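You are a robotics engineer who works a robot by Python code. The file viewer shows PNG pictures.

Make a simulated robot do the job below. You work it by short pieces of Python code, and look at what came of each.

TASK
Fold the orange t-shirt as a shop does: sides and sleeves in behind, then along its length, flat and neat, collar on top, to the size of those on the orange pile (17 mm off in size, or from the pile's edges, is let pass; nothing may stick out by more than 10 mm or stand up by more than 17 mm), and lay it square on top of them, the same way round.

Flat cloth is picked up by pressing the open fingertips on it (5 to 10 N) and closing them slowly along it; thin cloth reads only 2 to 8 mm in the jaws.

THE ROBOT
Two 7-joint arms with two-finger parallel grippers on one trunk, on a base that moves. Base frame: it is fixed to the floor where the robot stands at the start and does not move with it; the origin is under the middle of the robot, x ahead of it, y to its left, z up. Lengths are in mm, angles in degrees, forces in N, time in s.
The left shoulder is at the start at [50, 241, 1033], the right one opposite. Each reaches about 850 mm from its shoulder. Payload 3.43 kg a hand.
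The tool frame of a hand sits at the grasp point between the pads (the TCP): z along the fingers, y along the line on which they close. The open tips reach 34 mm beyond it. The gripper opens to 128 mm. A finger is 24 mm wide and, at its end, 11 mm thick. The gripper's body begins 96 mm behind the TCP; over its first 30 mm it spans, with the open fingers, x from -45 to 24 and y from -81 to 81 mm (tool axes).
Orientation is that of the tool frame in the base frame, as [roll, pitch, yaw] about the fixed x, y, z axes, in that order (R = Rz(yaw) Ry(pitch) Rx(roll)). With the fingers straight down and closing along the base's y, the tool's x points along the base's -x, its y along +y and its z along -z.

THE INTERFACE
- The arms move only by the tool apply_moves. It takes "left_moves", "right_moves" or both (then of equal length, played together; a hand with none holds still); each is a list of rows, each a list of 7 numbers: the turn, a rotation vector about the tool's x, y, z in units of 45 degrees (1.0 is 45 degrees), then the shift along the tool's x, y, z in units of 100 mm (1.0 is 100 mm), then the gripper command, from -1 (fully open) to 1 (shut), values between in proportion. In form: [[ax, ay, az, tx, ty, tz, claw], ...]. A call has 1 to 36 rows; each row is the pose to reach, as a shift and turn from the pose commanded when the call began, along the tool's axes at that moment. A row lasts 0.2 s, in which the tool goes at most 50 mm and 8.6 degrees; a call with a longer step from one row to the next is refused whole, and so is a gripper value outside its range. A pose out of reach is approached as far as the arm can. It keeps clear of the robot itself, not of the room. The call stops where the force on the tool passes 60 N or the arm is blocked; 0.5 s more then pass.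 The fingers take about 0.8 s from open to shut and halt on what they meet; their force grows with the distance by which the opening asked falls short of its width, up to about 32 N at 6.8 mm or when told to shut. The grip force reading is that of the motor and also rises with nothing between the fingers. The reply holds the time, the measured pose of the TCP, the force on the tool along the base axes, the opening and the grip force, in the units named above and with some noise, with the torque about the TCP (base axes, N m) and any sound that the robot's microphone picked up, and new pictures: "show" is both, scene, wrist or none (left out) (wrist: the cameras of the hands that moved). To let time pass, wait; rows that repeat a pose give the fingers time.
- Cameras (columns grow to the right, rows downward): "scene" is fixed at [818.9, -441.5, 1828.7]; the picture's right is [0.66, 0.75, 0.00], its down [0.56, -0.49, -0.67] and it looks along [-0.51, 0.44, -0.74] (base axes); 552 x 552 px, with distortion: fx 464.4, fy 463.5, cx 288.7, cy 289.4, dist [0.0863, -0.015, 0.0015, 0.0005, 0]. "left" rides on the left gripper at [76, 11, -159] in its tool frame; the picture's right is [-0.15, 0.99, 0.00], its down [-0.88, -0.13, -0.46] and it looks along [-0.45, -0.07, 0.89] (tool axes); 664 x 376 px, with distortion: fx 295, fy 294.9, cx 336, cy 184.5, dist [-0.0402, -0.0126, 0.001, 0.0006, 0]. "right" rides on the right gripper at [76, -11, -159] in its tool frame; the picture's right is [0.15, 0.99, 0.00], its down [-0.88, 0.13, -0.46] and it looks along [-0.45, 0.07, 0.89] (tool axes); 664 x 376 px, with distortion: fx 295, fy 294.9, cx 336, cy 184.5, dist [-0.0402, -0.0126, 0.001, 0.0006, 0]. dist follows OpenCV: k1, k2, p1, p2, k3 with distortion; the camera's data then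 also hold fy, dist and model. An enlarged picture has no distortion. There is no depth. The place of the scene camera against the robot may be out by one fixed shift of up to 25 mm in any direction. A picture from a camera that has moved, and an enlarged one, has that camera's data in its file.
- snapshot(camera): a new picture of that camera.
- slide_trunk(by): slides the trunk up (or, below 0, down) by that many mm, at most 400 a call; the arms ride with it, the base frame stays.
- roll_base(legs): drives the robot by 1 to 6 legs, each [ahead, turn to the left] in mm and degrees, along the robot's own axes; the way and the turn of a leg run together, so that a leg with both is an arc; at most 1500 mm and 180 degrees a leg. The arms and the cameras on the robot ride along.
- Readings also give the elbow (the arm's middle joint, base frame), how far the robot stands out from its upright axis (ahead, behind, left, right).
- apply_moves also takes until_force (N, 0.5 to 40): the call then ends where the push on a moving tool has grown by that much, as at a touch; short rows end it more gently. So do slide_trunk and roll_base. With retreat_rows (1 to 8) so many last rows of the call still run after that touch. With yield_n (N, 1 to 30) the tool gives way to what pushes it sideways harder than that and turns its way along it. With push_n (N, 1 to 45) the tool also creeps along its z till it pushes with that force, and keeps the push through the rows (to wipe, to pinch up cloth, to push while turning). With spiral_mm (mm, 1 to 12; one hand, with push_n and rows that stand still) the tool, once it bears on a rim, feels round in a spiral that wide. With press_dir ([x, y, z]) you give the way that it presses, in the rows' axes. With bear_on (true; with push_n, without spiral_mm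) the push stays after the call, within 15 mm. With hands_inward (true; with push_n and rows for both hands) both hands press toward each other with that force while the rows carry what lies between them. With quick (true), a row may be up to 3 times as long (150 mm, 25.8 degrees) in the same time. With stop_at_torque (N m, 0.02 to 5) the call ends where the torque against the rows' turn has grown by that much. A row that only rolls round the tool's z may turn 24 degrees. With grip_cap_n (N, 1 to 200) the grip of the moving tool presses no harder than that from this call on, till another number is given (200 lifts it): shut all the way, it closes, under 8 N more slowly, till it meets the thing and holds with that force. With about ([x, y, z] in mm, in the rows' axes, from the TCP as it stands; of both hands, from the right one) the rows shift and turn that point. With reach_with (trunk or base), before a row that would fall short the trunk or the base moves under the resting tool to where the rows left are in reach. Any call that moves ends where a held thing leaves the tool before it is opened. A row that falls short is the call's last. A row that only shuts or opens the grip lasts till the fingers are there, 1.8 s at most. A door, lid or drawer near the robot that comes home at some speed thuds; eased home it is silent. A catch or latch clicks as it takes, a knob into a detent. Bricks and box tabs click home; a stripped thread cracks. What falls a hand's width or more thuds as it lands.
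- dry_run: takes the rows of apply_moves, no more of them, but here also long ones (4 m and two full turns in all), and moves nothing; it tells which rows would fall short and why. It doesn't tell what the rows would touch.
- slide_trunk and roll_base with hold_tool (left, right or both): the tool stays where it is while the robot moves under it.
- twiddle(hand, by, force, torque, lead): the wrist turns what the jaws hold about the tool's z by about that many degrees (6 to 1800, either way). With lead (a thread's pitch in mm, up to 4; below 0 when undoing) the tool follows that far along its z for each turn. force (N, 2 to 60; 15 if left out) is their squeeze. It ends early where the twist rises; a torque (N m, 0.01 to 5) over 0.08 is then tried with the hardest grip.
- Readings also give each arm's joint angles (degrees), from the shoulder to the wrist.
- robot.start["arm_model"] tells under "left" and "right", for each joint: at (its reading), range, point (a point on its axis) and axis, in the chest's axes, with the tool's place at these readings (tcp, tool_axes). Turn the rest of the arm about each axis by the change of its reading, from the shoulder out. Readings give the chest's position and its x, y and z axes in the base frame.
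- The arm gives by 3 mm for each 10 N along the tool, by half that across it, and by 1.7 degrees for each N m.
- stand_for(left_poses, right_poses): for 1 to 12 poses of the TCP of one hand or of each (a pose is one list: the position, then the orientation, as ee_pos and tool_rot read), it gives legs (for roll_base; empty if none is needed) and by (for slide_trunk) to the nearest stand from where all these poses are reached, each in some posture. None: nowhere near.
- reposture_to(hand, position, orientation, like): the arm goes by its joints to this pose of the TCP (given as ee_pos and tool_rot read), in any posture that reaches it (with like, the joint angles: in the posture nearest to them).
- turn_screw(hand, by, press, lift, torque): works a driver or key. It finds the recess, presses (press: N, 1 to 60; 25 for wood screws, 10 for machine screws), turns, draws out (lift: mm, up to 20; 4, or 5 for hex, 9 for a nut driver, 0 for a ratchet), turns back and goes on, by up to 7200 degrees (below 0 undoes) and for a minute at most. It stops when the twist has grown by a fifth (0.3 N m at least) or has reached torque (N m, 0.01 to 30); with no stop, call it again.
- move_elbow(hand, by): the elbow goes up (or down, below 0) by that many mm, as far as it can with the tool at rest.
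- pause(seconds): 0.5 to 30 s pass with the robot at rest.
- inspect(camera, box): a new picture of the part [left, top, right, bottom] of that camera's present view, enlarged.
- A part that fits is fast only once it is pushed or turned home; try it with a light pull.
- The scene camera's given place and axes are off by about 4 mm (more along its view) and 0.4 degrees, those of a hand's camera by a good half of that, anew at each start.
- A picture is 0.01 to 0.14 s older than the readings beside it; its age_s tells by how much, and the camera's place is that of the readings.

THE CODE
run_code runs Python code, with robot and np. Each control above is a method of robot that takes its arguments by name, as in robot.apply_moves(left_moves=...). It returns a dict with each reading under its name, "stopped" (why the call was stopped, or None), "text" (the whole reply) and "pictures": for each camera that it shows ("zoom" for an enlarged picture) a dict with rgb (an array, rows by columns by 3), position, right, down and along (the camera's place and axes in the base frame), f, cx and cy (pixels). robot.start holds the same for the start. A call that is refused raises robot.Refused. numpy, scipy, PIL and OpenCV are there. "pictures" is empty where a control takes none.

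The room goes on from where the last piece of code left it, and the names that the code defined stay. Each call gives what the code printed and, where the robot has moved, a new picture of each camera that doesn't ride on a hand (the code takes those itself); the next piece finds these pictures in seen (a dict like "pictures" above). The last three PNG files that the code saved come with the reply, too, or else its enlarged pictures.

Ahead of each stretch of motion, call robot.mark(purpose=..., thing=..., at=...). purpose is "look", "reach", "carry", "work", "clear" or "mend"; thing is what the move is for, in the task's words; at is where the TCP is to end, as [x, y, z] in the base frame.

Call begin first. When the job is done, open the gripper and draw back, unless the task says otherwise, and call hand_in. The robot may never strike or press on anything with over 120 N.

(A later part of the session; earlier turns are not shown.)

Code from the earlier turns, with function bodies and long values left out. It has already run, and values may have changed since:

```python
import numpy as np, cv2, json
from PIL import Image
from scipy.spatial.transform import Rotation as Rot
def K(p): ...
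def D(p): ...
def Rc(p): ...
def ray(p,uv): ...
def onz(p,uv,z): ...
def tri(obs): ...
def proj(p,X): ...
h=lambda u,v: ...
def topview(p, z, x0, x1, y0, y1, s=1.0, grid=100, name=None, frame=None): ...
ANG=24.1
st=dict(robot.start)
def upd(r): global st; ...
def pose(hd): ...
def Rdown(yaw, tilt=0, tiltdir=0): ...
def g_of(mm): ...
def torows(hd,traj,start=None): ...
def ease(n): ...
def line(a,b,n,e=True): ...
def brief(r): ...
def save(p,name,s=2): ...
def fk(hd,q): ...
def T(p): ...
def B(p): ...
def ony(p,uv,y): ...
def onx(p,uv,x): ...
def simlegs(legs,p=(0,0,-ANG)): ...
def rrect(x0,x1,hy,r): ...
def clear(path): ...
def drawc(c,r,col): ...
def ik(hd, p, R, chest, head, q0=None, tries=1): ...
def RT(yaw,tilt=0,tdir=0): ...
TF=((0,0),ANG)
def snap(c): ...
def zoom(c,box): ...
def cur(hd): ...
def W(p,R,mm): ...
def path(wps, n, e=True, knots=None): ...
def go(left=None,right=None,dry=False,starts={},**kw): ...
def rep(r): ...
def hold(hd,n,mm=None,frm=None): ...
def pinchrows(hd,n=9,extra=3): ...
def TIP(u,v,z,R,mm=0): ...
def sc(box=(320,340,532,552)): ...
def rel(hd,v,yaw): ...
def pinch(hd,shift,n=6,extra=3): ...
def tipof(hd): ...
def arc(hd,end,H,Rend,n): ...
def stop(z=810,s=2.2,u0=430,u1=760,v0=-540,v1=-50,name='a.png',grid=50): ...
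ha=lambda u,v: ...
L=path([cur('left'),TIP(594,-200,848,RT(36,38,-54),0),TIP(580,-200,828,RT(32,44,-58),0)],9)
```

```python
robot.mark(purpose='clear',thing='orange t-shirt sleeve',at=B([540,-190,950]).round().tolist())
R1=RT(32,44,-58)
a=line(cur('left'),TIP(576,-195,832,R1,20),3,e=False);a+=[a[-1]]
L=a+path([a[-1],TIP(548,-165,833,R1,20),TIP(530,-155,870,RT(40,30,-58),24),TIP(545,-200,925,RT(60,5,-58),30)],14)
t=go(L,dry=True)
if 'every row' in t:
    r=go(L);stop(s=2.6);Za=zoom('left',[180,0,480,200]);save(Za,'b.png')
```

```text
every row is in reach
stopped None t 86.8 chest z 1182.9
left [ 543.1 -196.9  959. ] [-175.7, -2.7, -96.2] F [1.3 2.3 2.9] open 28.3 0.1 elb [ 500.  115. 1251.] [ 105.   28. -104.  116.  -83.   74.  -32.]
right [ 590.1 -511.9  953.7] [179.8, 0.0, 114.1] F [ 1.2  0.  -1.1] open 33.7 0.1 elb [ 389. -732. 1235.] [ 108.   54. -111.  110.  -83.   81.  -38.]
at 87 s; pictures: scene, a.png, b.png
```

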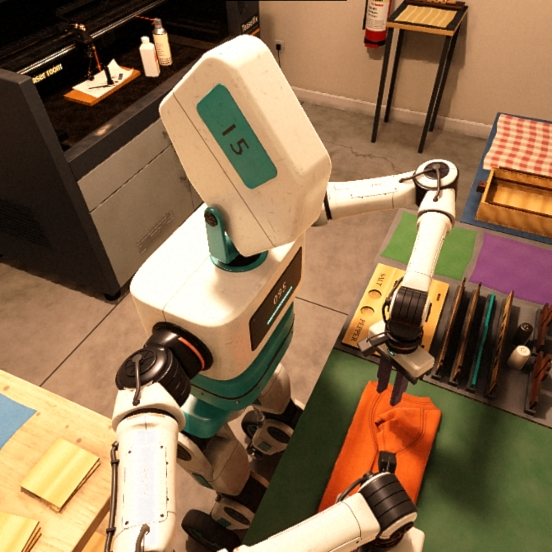

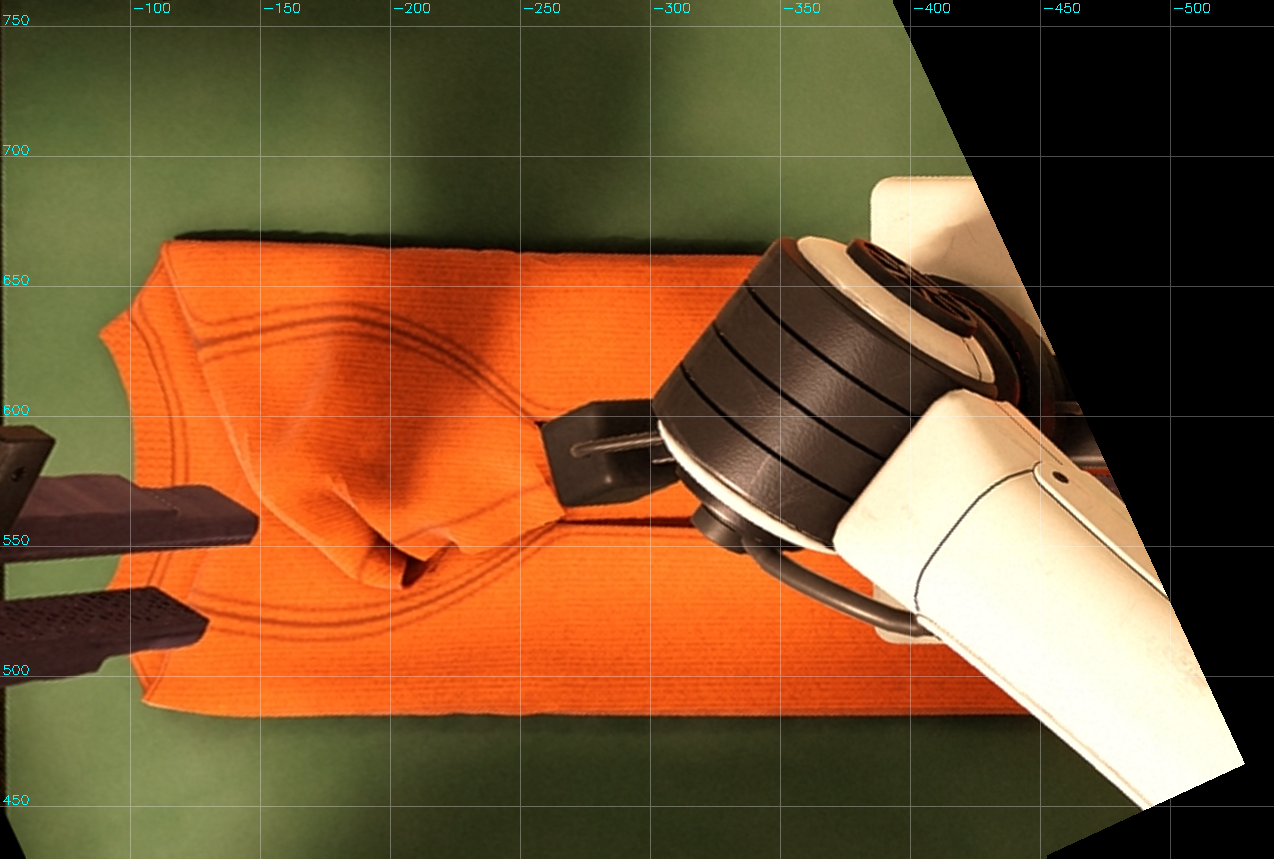

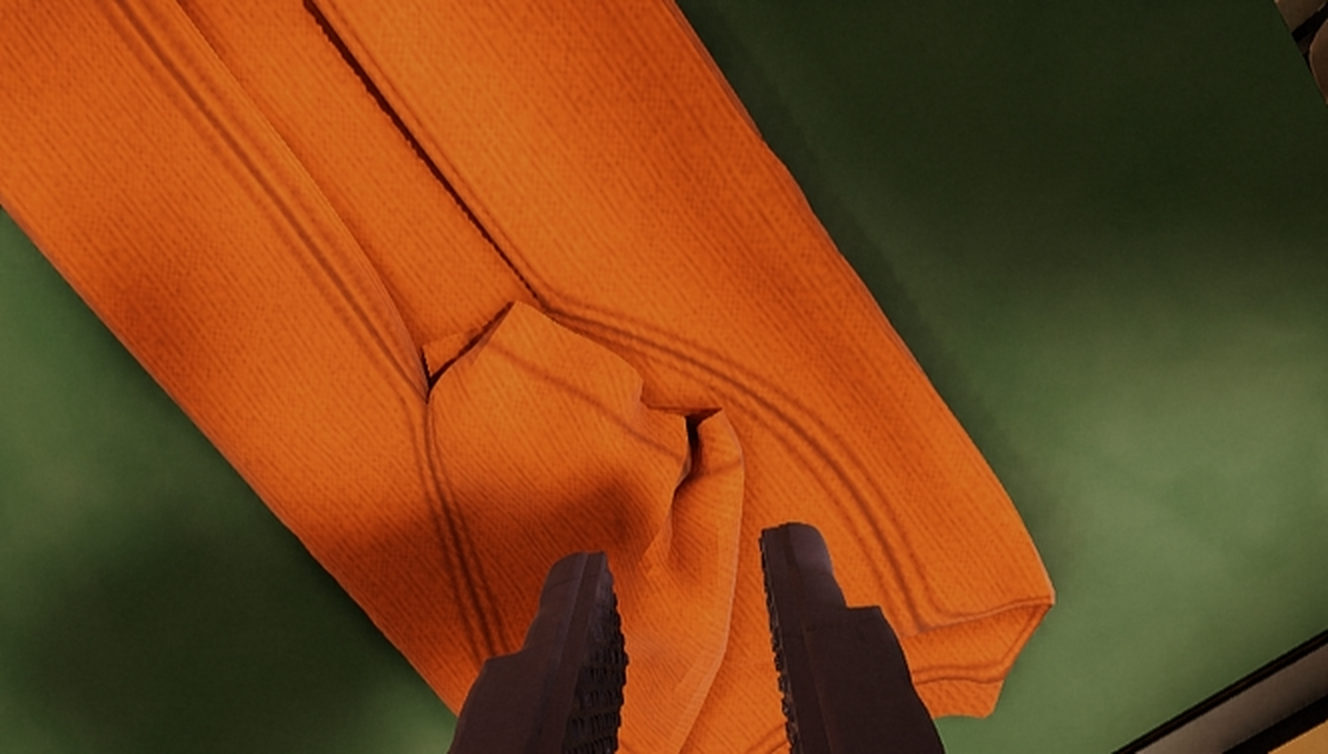

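```python
def szoom(box):
    Z=dict(zoom('scene',box));Z['position']=np.array(Z['position'])+B([-4,-9,0]);return Z
Za=zoom('left',[250,60,370,200]);save(Za,'a.png',2)
Zb=szoom([362,398,427,463]);save(Zb,'b.png',2)
```

```text
at 87 s; pictures: a.png, b.png
```

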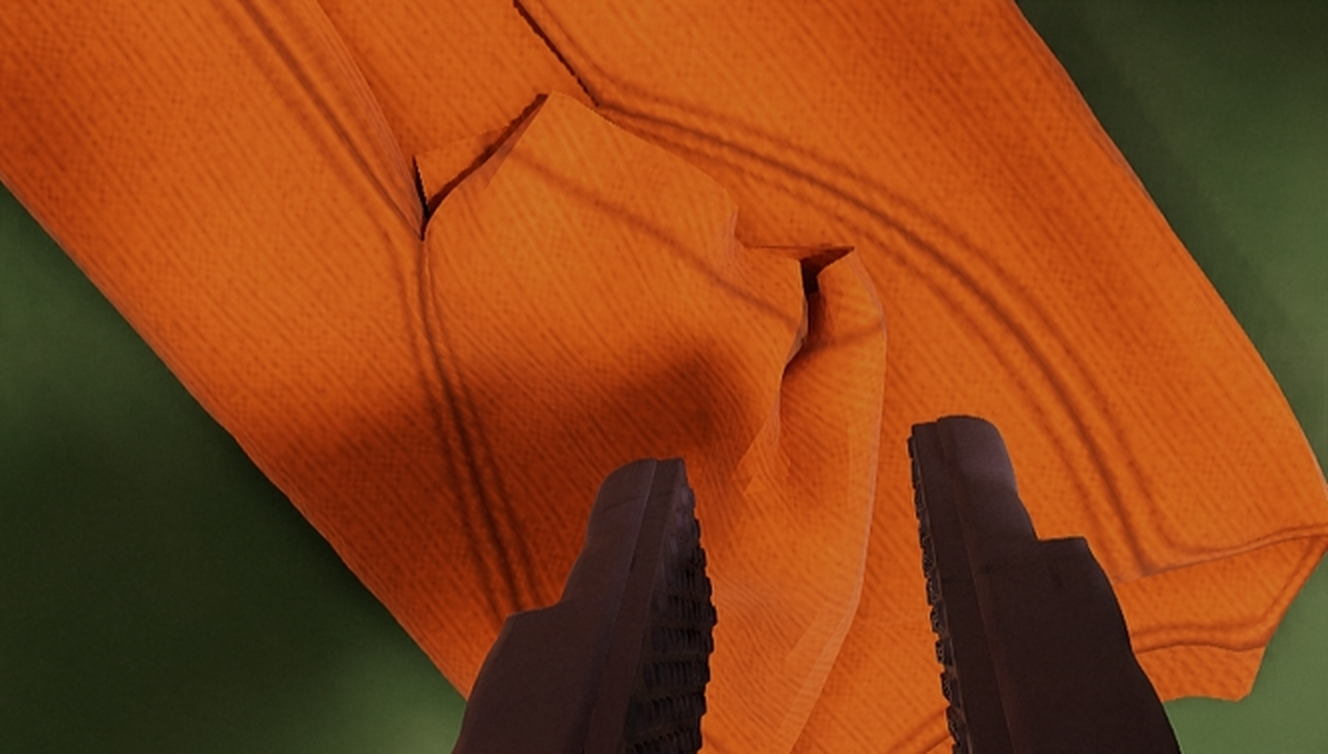

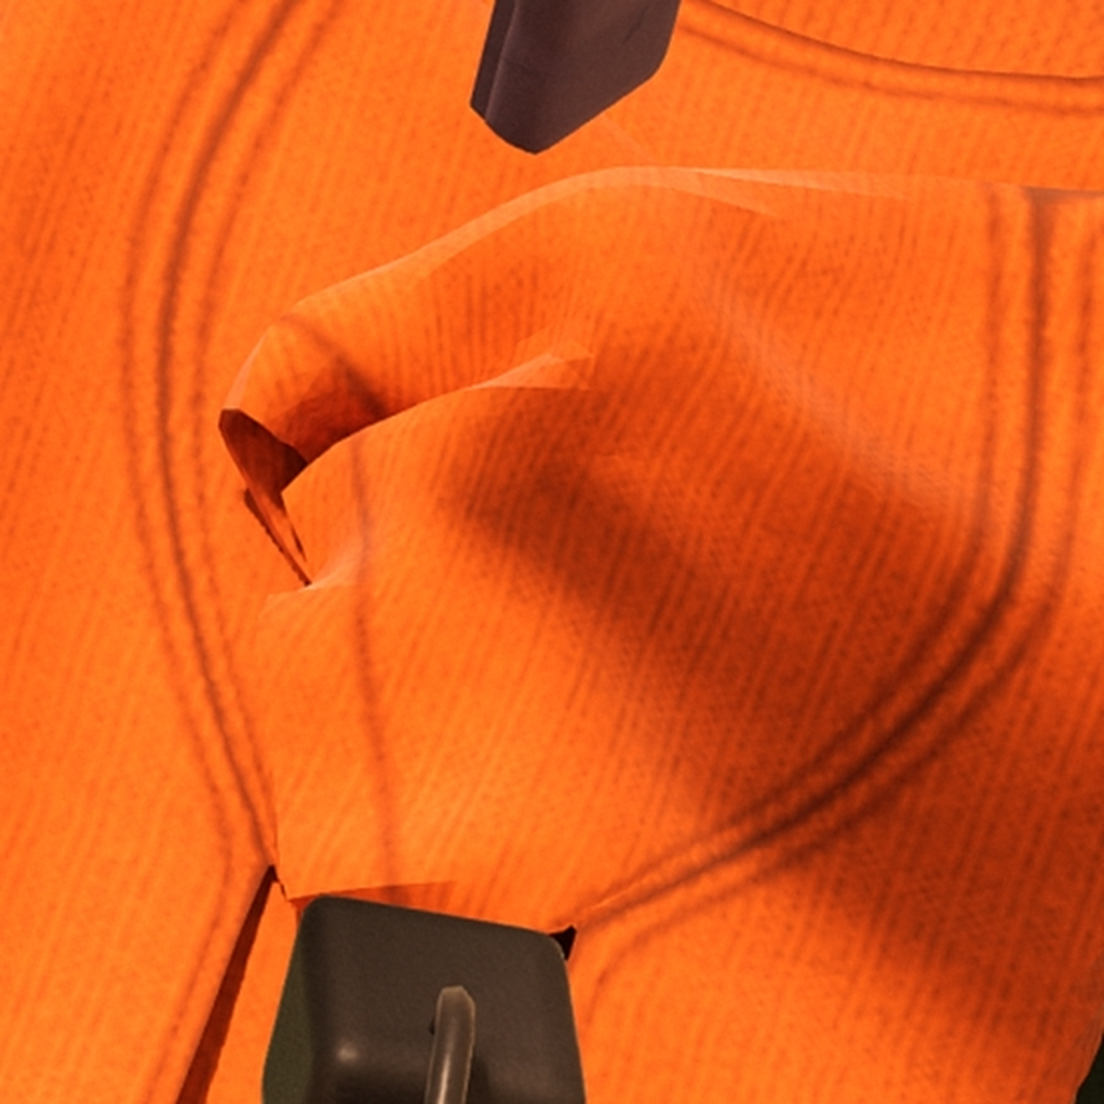

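```python
for n,a,b in[('tip',(853,246),(221,411)),('tuck',(801,260),(283,490)),('cuff3',(727,191),(266,597)),('under',(549,93),(292,900)),('stitch tip',(884,325),(283,315)),('stitch tuck',(804,318),(350,440)),('tuck end',(752,445),(545,355)),('armpit1',(597,104),(271,867)),('armpit2',(424,238),(572,927))]:
    X,e=tri([(Za,h(*a)),(Zb,h(*b))]);print(n,T(X),np.round(e,1))
```

```text
tip [ 533.1 -213.5  824.5] [1.2 1.2]
tuck [ 544.  -216.6  816. ] [1.3 1.3]
cuff3 [ 546.3 -235.3  821.8] [1.6 1.6]
under [ 562.5 -269.6  813.5] [1. 1.]
stitch tip [ 536.6 -199.   829. ] [1.1 1.1]
stitch tuck [ 549.9 -207.8  819.4] [1.5 1.5]
tuck end [ 569.4 -196.7  839.2] [2.6 2.6]
armpit1 [ 558.5 -262.9  805.8] [1.2 1.2]
armpit2 [ 596.1 -264.1  825.8] [1.4 1.4]
at 87 s; pictures: none, as the robot has not moved
```

```python
robot.mark(purpose='mend',thing='orange t-shirt sleeve',at=B([537,-198,849]).round().tolist())
L=path([cur('left'),TIP(537,-198,850,RT(62),28),TIP(537,-198,814,RT(62),28)],7)
L+=[(L[-1][0],L[-1][1],1.)]*2
r=go(L)
save(zoom('left',[200,30,480,230]),'a.png');save(zoom('scene',[355,395,445,485]),'b.png')
```

```text
stopped None t 89.5 chest z 1182.0
left [ 537.5 -198.6  847.8] [-179.8, 0.2, -93.8] F [1.5 1.3 2.2] open 2.4 31.7 elb [ 519.   79. 1197.] [  94.   20. -113.  110.  -94.   68.  -27.]
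right [ 590.2 -512.   953.6] [179.8, 0.0, 114.1] F [ 1.7  0.4 -0.9] open 33.7 0.1 elb [ 389. -732. 1235.] [ 108.   54. -111.  110.  -82.   81.  -38.]
at 90 s; pictures: scene, a.png, b.png
```

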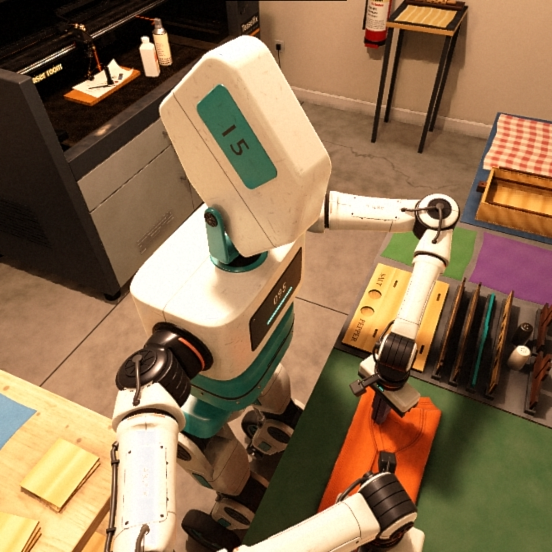

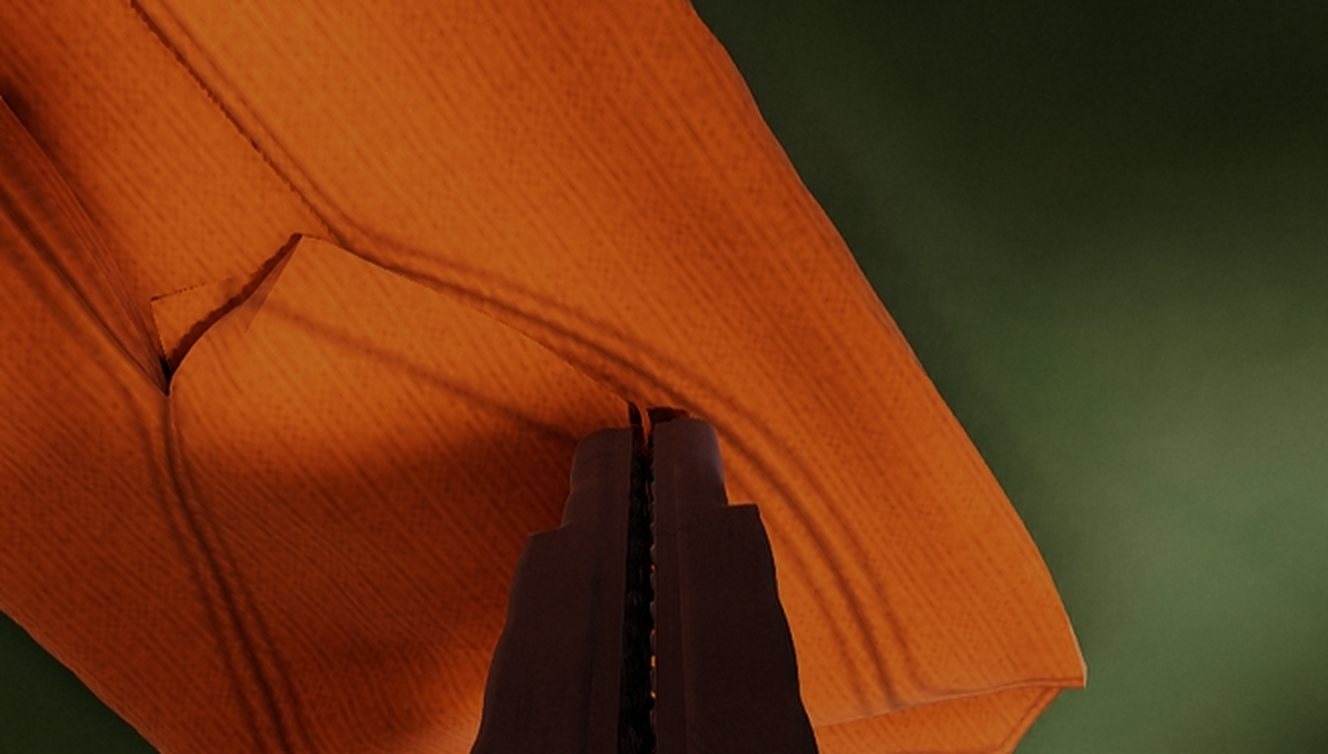

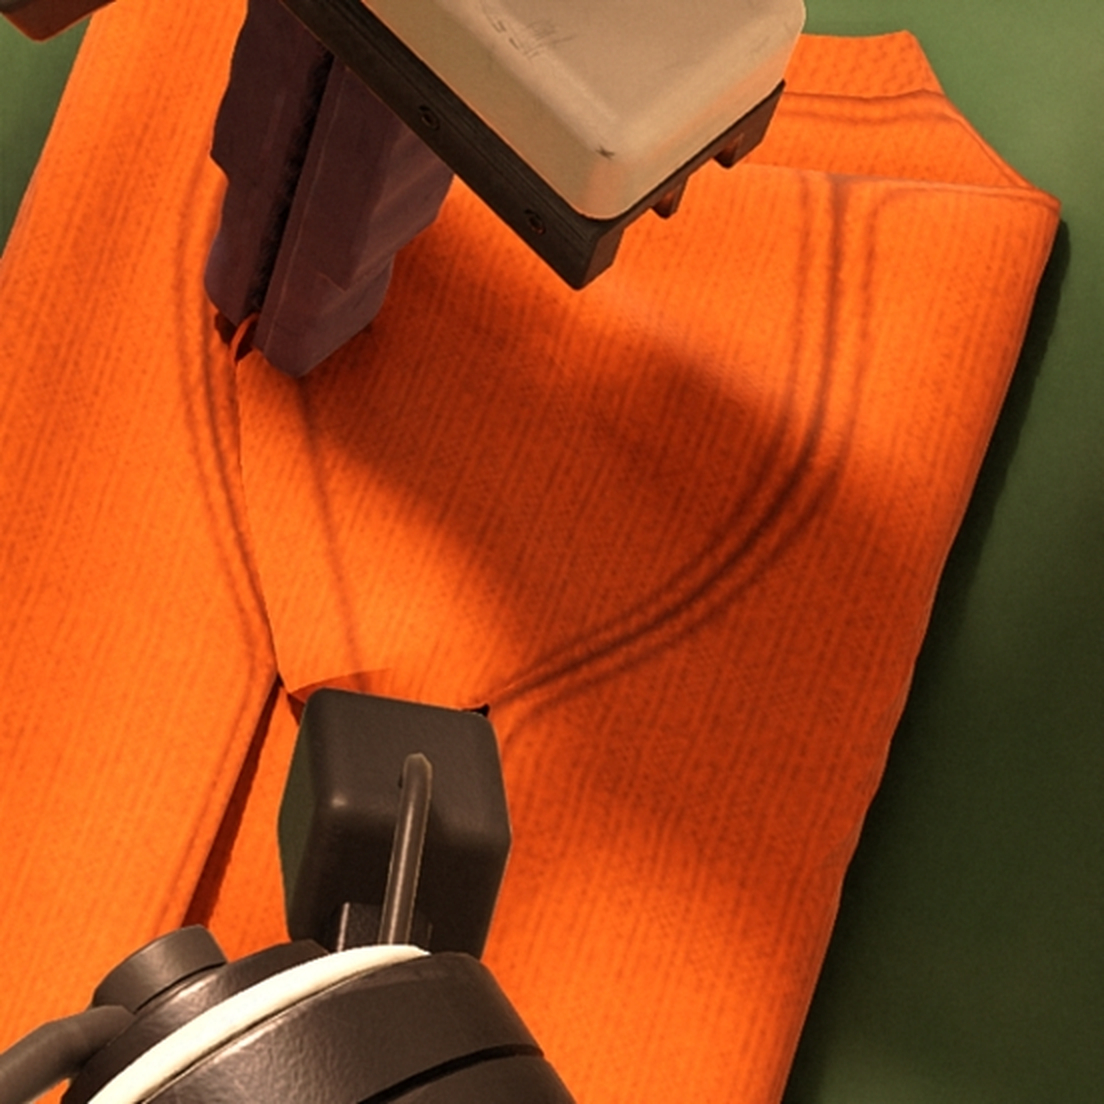

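```python
robot.mark(purpose='mend',thing='orange t-shirt sleeve',at=B([510,-200,930]).round().tolist())
R1=RT(40,38,-50)
a=path([cur('left'),TIP(532,-197,820,R1,0)],7)
a+=line(a[-1],TIP(529,-193,823,R1,16),2,e=False)
L=a+path([a[-1],TIP(507,-168,822,R1,16),TIP(500,-162,855,RT(40,28,-50),20),TIP(520,-215,915,RT(40,5,-50),30)],13)
t=go(L,dry=True)
if 'every row' in t:
    r=go(L);stop(s=2.6);Za=zoom('left',[180,20,480,220]);save(Za,'b.png');Zb=szoom([350,390,440,480]);save(Zb,'c.png')
```

```text
every row is in reach
stopped None t 94.4 chest z 1182.4
left [ 518.4 -212.7  949.3] [-175.2, -0.2, -116.0] F [1.8 1.2 1.7] open 28.4 0.0 elb [ 508.   97. 1246.] [ 104.   24. -103.  119.  -86.   74.  -45.]
right [ 590.1 -511.9  953.7] [179.8, 0.0, 114.1] F [ 1.   0.3 -1. ] open 33.7 0.1 elb [ 389. -732. 1235.] [ 108.   54. -111.  110.  -83.   81.  -38.]
at 94 s; pictures: scene, a.png, b.png, c.png
```

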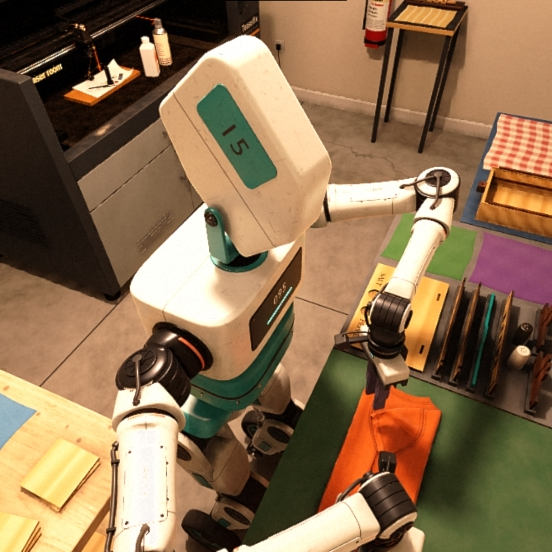

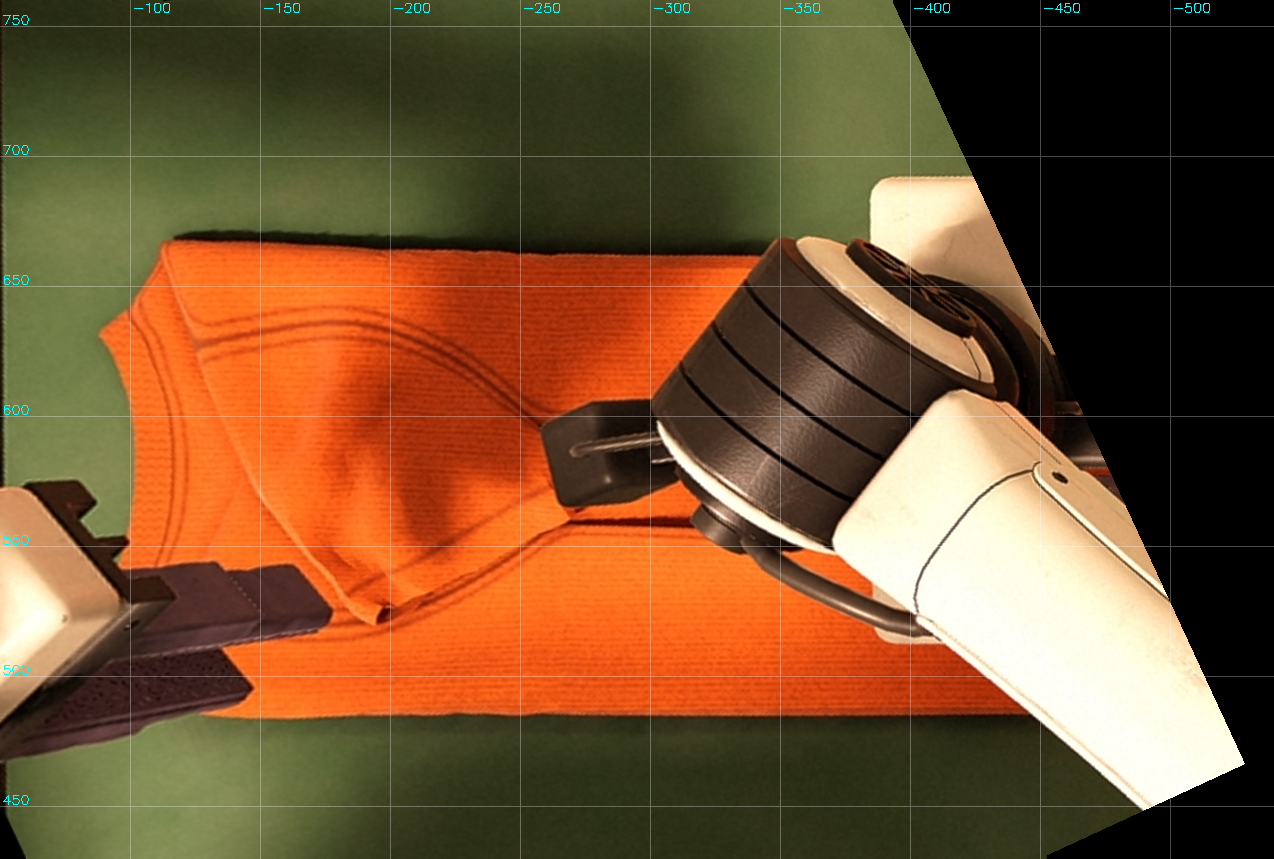

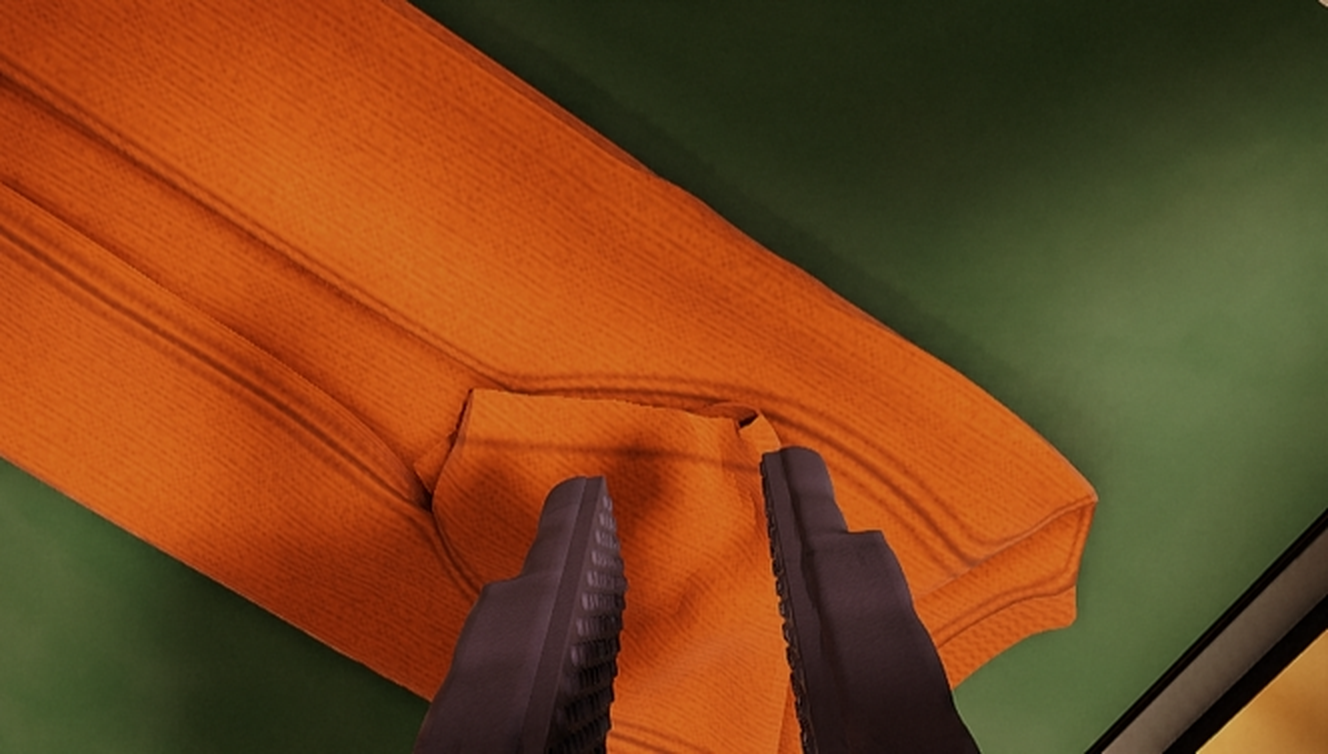

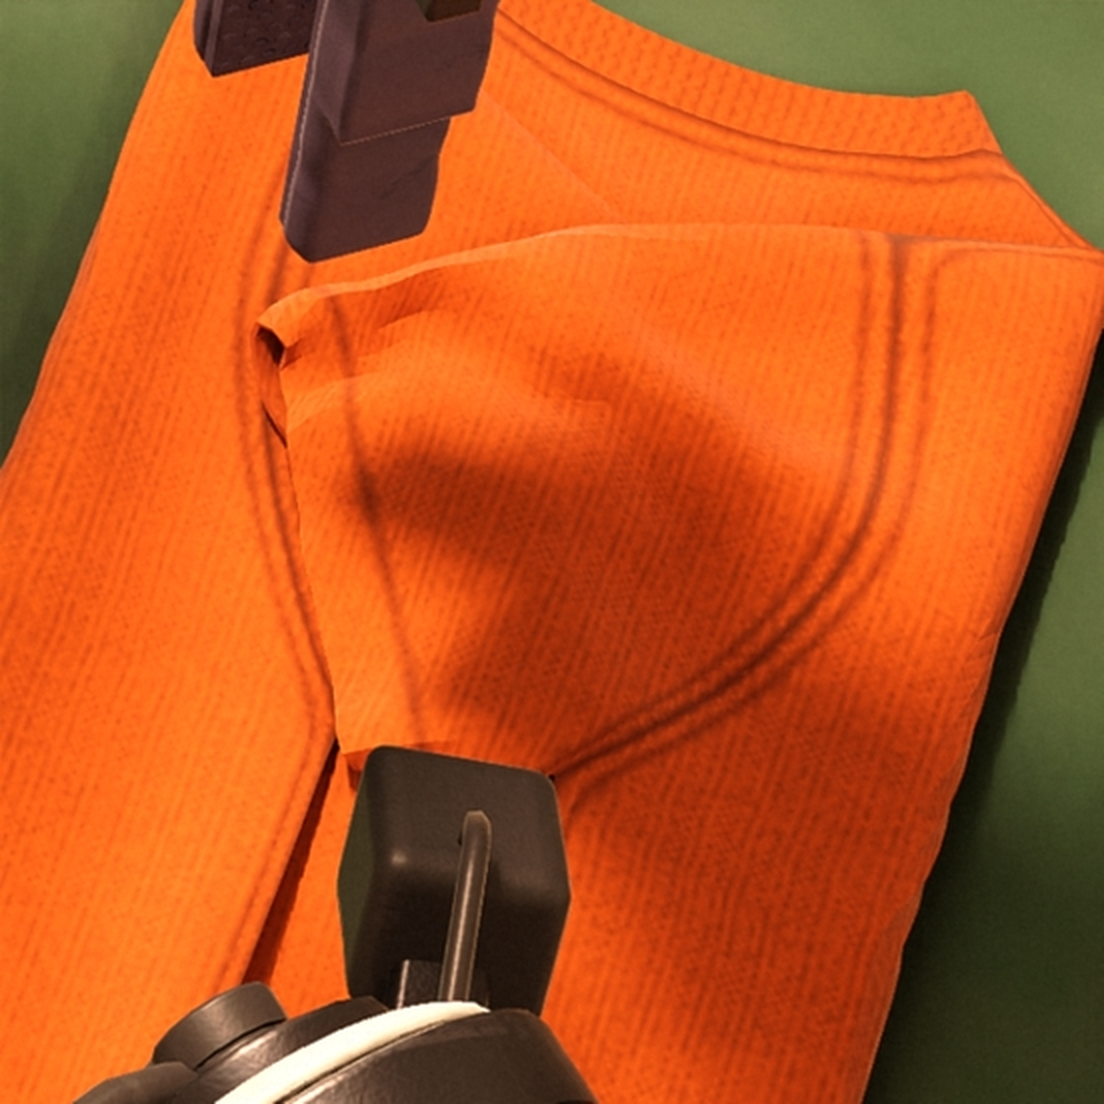

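```python
Pr=snap('right');topview(Pr,806,440,720,-570,-400,3.5,grid=50,frame=TF,name='a.png')
def RX(yaw,side=0,fwd=0):
    # fingers lean toward -v by side (about u), after leaning toward +u by fwd (in the cloth's plane)
    return Rot.from_rotvec(B([-1,0,0])*np.radians(side))*RT(yaw,fwd,0)
L=path([cur('left'),TIP(510,-420,890,RX(8),36),TIP(510,-501,815,RX(0),36)],20)
Rr=path([cur('right'),TIP(650,-510,900,RX(-165),36),TIP(640,-501,815,RX(-180),36)],20)
go(L,Rr,dry=True);
```

```text
left hand would fall short: row 14, 15, 16, 17, 18, 19, 20 (row 14: the arm would meet the robot's body; short by 8.0 mm and 1.0 degrees; no clear posture reaches the last pose from here; it does with the tool turned by [-27.0, -12.0, 0.0] degrees about the base axes; with reach_with the robot looks for a place from which the rows are in reach)
at 94 s; pictures: scene, a.png
```

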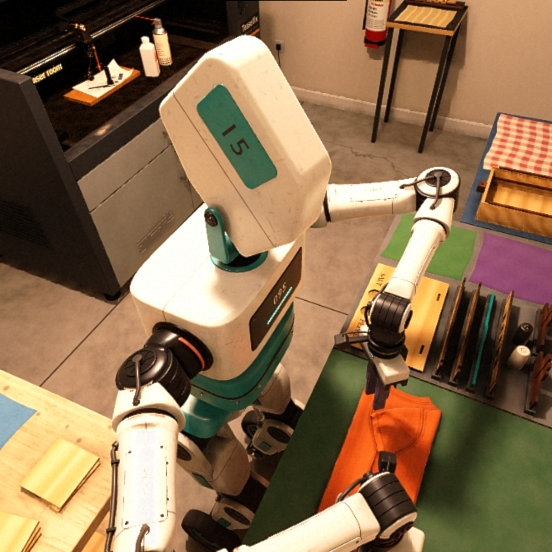

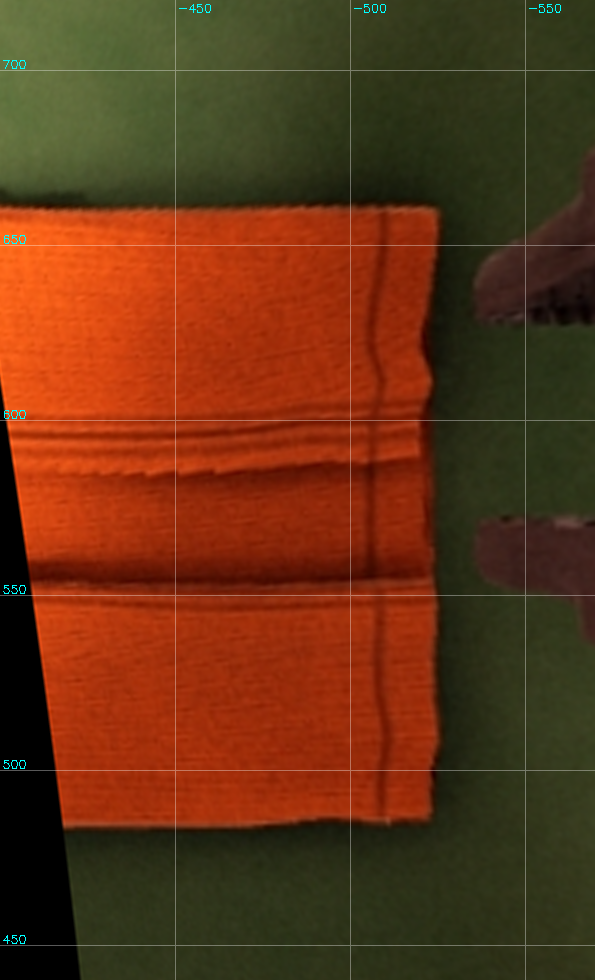

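```python
def virt(w,dth,dfw=0):
    # pose as it would be for the present base if the base had turned by dth (and then rolled dfw)
    x,y,hh=st['robot x, y, heading'];c=np.array([x,y,0.]);Rz=Rot.from_euler('z',-dth,degrees=True)
    f=np.array([np.cos(np.radians(hh)),np.sin(np.radians(hh)),0])
    return (c+Rz.apply(w[0]-c)-dfw*f,Rz*w[1],w[2])
def test(Lw,Rw,dth=0,dfw=0):
    a={}
    if Lw:a['left_moves']=torows('left',[virt(w,dth,dfw) for w in Lw])
    if Rw:a['right_moves']=torows('right',[virt(w,dth,dfw) for w in Rw])
    return robot.dry_run(**a)['text']
away=TIP(600,-700,1000,RT(-90),36)
for s in(0,10,20,30):
    print('left alone side',s,test([TIP(520,-300,900,RX(20),36),TIP(510,-501,805,RX(0,s),36)],[away,away])[:150])
for dth in(-15,-25,-35):
    print(dth,'L near',test([TIP(520,-300,900,RX(20),36),TIP(510,-501,805,RX(0),36)],[TIP(640,-560,900,RX(-180),36),TIP(640,-501,805,RX(-180),36)],dth)[:250])
    print(dth,'L far',test([TIP(600,-300,900,RX(100),36),TIP(640,-501,805,RX(180),36)],[TIP(510,-560,900,RX(0),36),TIP(510,-501,805,RX(0),36)],dth)[:250])
```

```text
left alone side 0 left hand would fall short: row 2 (row 2: the arm would meet the robot's body; short by 92.0 mm and 8.0 degrees; no clear posture reaches the last pos
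left alone side 10 left hand would fall short: row 2 (row 2: the arm would meet the robot's body; short by 52.0 mm and 5.0 degrees; no clear posture reaches the last pos
left alone side 20 every row is in reach
left alone side 30 every row is in reach
-15 L near every row is in reach
-15 L far left hand would fall short: row 2 (row 2: the arm would meet the robot's body; short by 17.0 mm and 6.0 degrees; no clear posture reaches the last pose from here; it does with the base 100.0 mm ahead and 0.0 to the left; it does with the tool turned 
-25 L near every row is in reach
-25 L far every row is in reach
-35 L near left hand would fall short: row 2 (row 2: the arm would meet the other arm; short by 29.0 mm and 3.0 degrees; another posture of the arm reaches the last pose; with reach_with the robot looks for a place from which the rows are in reach)
right hand w
-35 L far every row is in reach
at 94 s; pictures: scene
```

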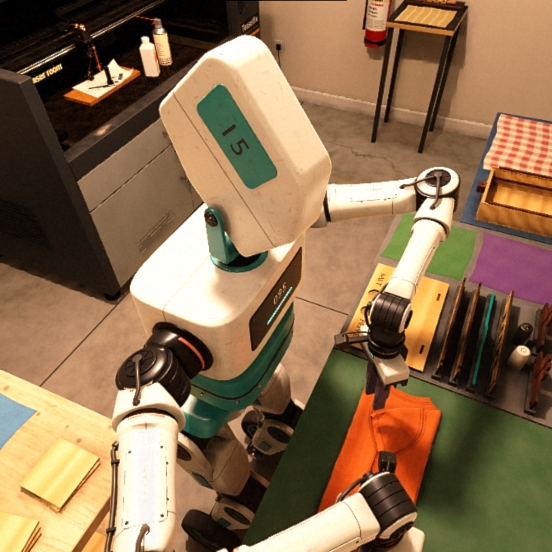

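```python
def foldpath(u,yaw,s0,s1,n=24,v0=-486,v1=-147,H=150,z0=804,z1=828):
    out=[]
    for t in ease(n):
        th=np.pi*t; s=0.5*(0.75*(1-np.cos(th))+0.5*t)
        out.append(TIP(u,v0+(v1-v0)*s,z0+(z1-z0)*s+H*np.sin(th),RX(yaw,s0+(s1-s0)*t),0))
    return out
for dth in(-9,-12,-15):
  for uL,uR in((514,638),):
    Lw=[TIP(520,-300,900,RX(20),36),TIP(uL,-420,890,RX(8),36),TIP(uL,-480,840,RX(0),36),TIP(uL,-498,803,RX(0),36)]+foldpath(uL,0,0,22)
    Rw=[TIP(620,-530,920,RX(-130),36),TIP(650,-520,900,RX(-170),36),TIP(uR,-500,840,RX(-180),36),TIP(uR,-498,803,RX(-180),36)]+foldpath(uR,-180,0,5)
    print(dth,test(Lw,Rw,dth)[:600])
```

```text
-9 left hand would fall short: row 3, 4, 5 (row 3: the arm would meet the robot's body; short by 9.0 mm and 1.0 degrees; another posture of the arm reaches the last pose; with reach_with the robot looks for a place from which the rows are in reach)
right hand would fall short: row 22, 23, 24, 25, 26, 27, 28 (row 22: the arm would meet the robot's body; short by 20.0 mm and 0.0 degrees; no clear posture reaches the last pose from here; with reach_with the robot looks for a place from which the rows are in reach)
-12 left hand would fall short: row 4 (row 4: the arm would meet the robot's body; short by 19.0 mm and 0.0 degrees; another posture of the arm reaches the last pose; with reach_with the robot looks for a place from which the rows are in reach)
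right hand would fall short: row 21, 22, 23, 24, 25, 26, 27, 28 (row 21: the arm would meet the robot's body; short by 26.0 mm and 0.0 degrees; no clear posture reaches the last pose from here; with reach_with the robot looks for a place from which the rows are in reach)
-15 right hand would fall short: row 19, 20, 21, 22, 23, 24, 25, 26, 27, 28 (row 19: the arm would meet the robot's body; short by 6.0 mm and 0.0 degrees; no clear posture reaches the last pose from here; with reach_with the robot looks for a place from which the rows are in reach)
at 94 s; pictures: scene
```

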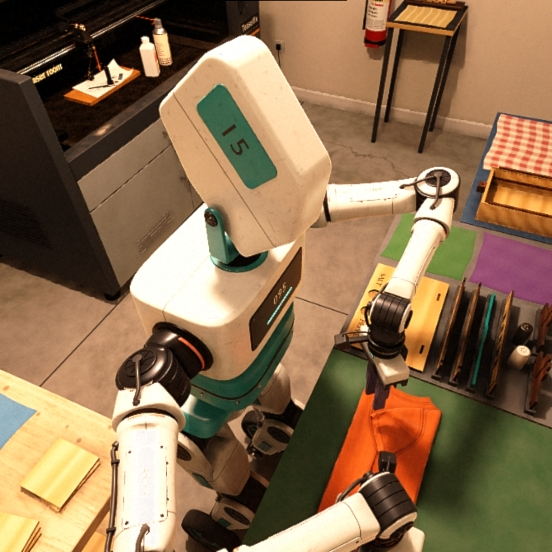

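```python
uL,uR=514,638
FL=foldpath(uL,0,0,26);FR=foldpath(uR,-180,0,18)
print([T(w[0]).round().tolist() for w in FL[10:14]])
Lw=[TIP(520,-300,900,RX(20),36),TIP(uL,-420,890,RX(8),36),TIP(uL,-480,840,RX(0),36),TIP(uL,-498,803,RX(0),36)]
Rw=[TIP(620,-530,920,RX(-130),36),TIP(650,-520,900,RX(-170),36),TIP(uR,-500,840,RX(-180),36),TIP(uR,-498,803,RX(-180),36)]
print(-15,test(Lw+FL[:12],Rw+FR[:12],-15)[:500])
for dth in (0,10,20):
    print(dth,test([TIP(520,-250,950,RX(20),36)]+FL[11:],[TIP(650,-480,960,RX(-170),36),TIP(650,-400,960,RX(-180),36)]+FR[12:],dth)[:500])
```

```text
[[514.0, -335.0, 996.0], [514.0, -309.0, 999.0], [514.0, -283.0, 999.0], [514.0, -258.0, 994.0]]
-15 every row is in reach
0 right hand would fall short: row 9, 10, 11, 12, 13, 14 (row 9: the arm would meet the robot's body; short by 21.0 mm and 1.0 degrees; no clear posture reaches the last pose from here; it does with the tool turned by [27.0, 12.0, 0.0] degrees about the base axes; with reach_with the robot looks for a place from which the rows are in reach)
10 every row is in reach
20 every row is in reach
at 94 s; pictures: scene
```

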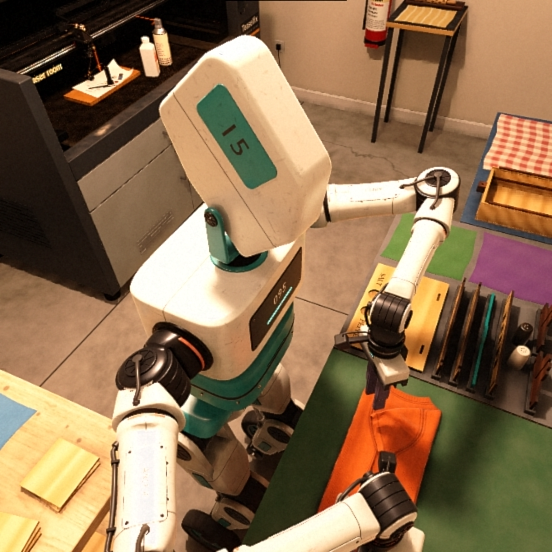

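```python
robot.mark(purpose='reach',thing='orange t-shirt hem',at=B([uL,-498,838]).round().tolist())
r=upd(robot.roll_base(legs=[[0,-15]],hold_tool='right'));rep(r)
x,y,hh=st['robot x, y, heading'];print(T([x,y,0]),hh-ANG)
```

```text
stopped None t 97.5 chest z 1183.7
left [ 514.4 -303.8  949.1] [-175.2, -0.1, -130.8] F [0.8 0.4 1.1] open 28.4 0.1 elb [ 5.830e+02 -1.000e+00  1.246e+03] [ 103.   24. -103.  119.  -86.   74.  -45.]
right [ 590.8 -511.2  953.7] [179.9, 0.1, 114.1] F [-1.1  0.5 -0.2] open 33.7 0.0 elb [ 363. -702. 1240.] [ 103.   31. -107.   94.  -80.   80.  -46.]
[ 161.4 -242.9    0. ] -16.6
at 97 s; pictures: scene
```

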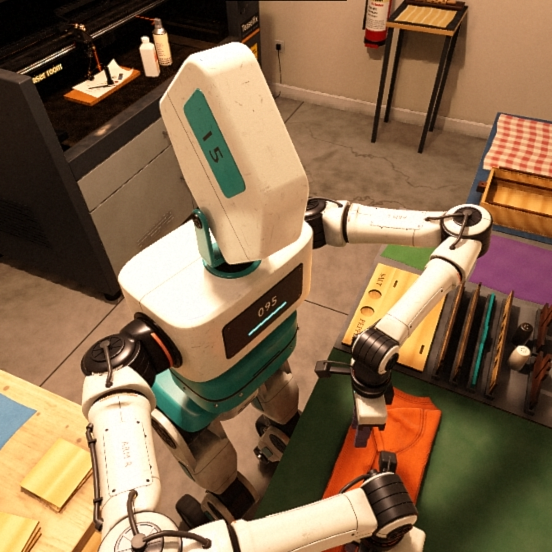

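```python
L=path([cur('left'),TIP(514,-360,905,RX(14),34),TIP(uL,-460,868,RX(2),36),TIP(uL,-498,822,RX(0),36)],16,knots=[0,.45,.75,1])
Rr=path([cur('right'),TIP(645,-515,905,RX(-152),35),TIP(uR+3,-504,866,RX(-178),36),TIP(uR,-498,822,RX(-180),36)],16,knots=[0,.45,.75,1])
t=go(L,Rr,dry=True)
if 'every row' in t:
    r=go(L,Rr)
    Pl,Pr=snap('left'),snap('right');save(Pl,'a.png');save(Pr,'b.png')
    a=topview(Pl,806,440,720,-570,-400,3,grid=50,frame=TF);b=topview(Pr,806,440,720,-570,-400,3,grid=50,frame=TF);Image.fromarray(np.hstack([a,b])).save('c.png')
```

```text
every row is in reach
Traceback (most recent call last):
  File "code57", line 6, in <module>
    r=go(L,Rr)
  File "code20", line 23, in go
    r=upd(robot.apply_moves(**a,**kw))
          ~~~~~~~~~~~~~~~~~^^^^^^^^^^
Refused: row 4 steps farther than a row can; nothing moved
at 97 s; pictures: scene
```

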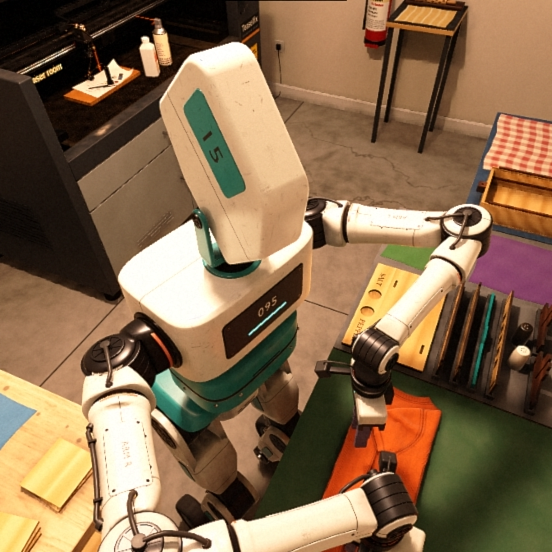

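```python
L=path([cur('left'),TIP(514,-360,905,RX(14),34),TIP(uL,-460,868,RX(2),36),TIP(uL,-498,822,RX(0),36)],20,knots=[0,.5,.78,1])
Rr=path([cur('right'),TIP(645,-515,905,RX(-152),35),TIP(uR+3,-504,866,RX(-178),36),TIP(uR,-498,822,RX(-180),36)],20,knots=[0,.5,.78,1])
r=go(L,Rr)
Pl,Pr=snap('left'),snap('right');save(Pl,'a.png');save(Pr,'b.png')
a=topview(Pl,806,440,720,-570,-400,3,grid=50,frame=TF);b=topview(Pr,806,440,720,-570,-400,3,grid=50,frame=TF);Image.fromarray(np.hstack([a,b])).save('c.png')
```

```text
stopped None t 101.9 chest z 1183.8
left [ 513.9 -497.9  856. ] [179.9, 0.0, -155.6] F [2.7 1.6 3.3] open 34.4 0.0 elb [ 532. -207. 1166.] [  88.  -16. -106.   65.  -86.   76.  -82.]
right [ 637.7 -498.4  856. ] [-179.7, -0.2, 24.4] F [-0.3  0.1  1.5] open 33.7 0.3 elb [ 404. -657. 1197.] [  94.   20. -114.   77.  -80.   68.   38.]
at 102 s; pictures: scene, a.png, b.png, c.png
```

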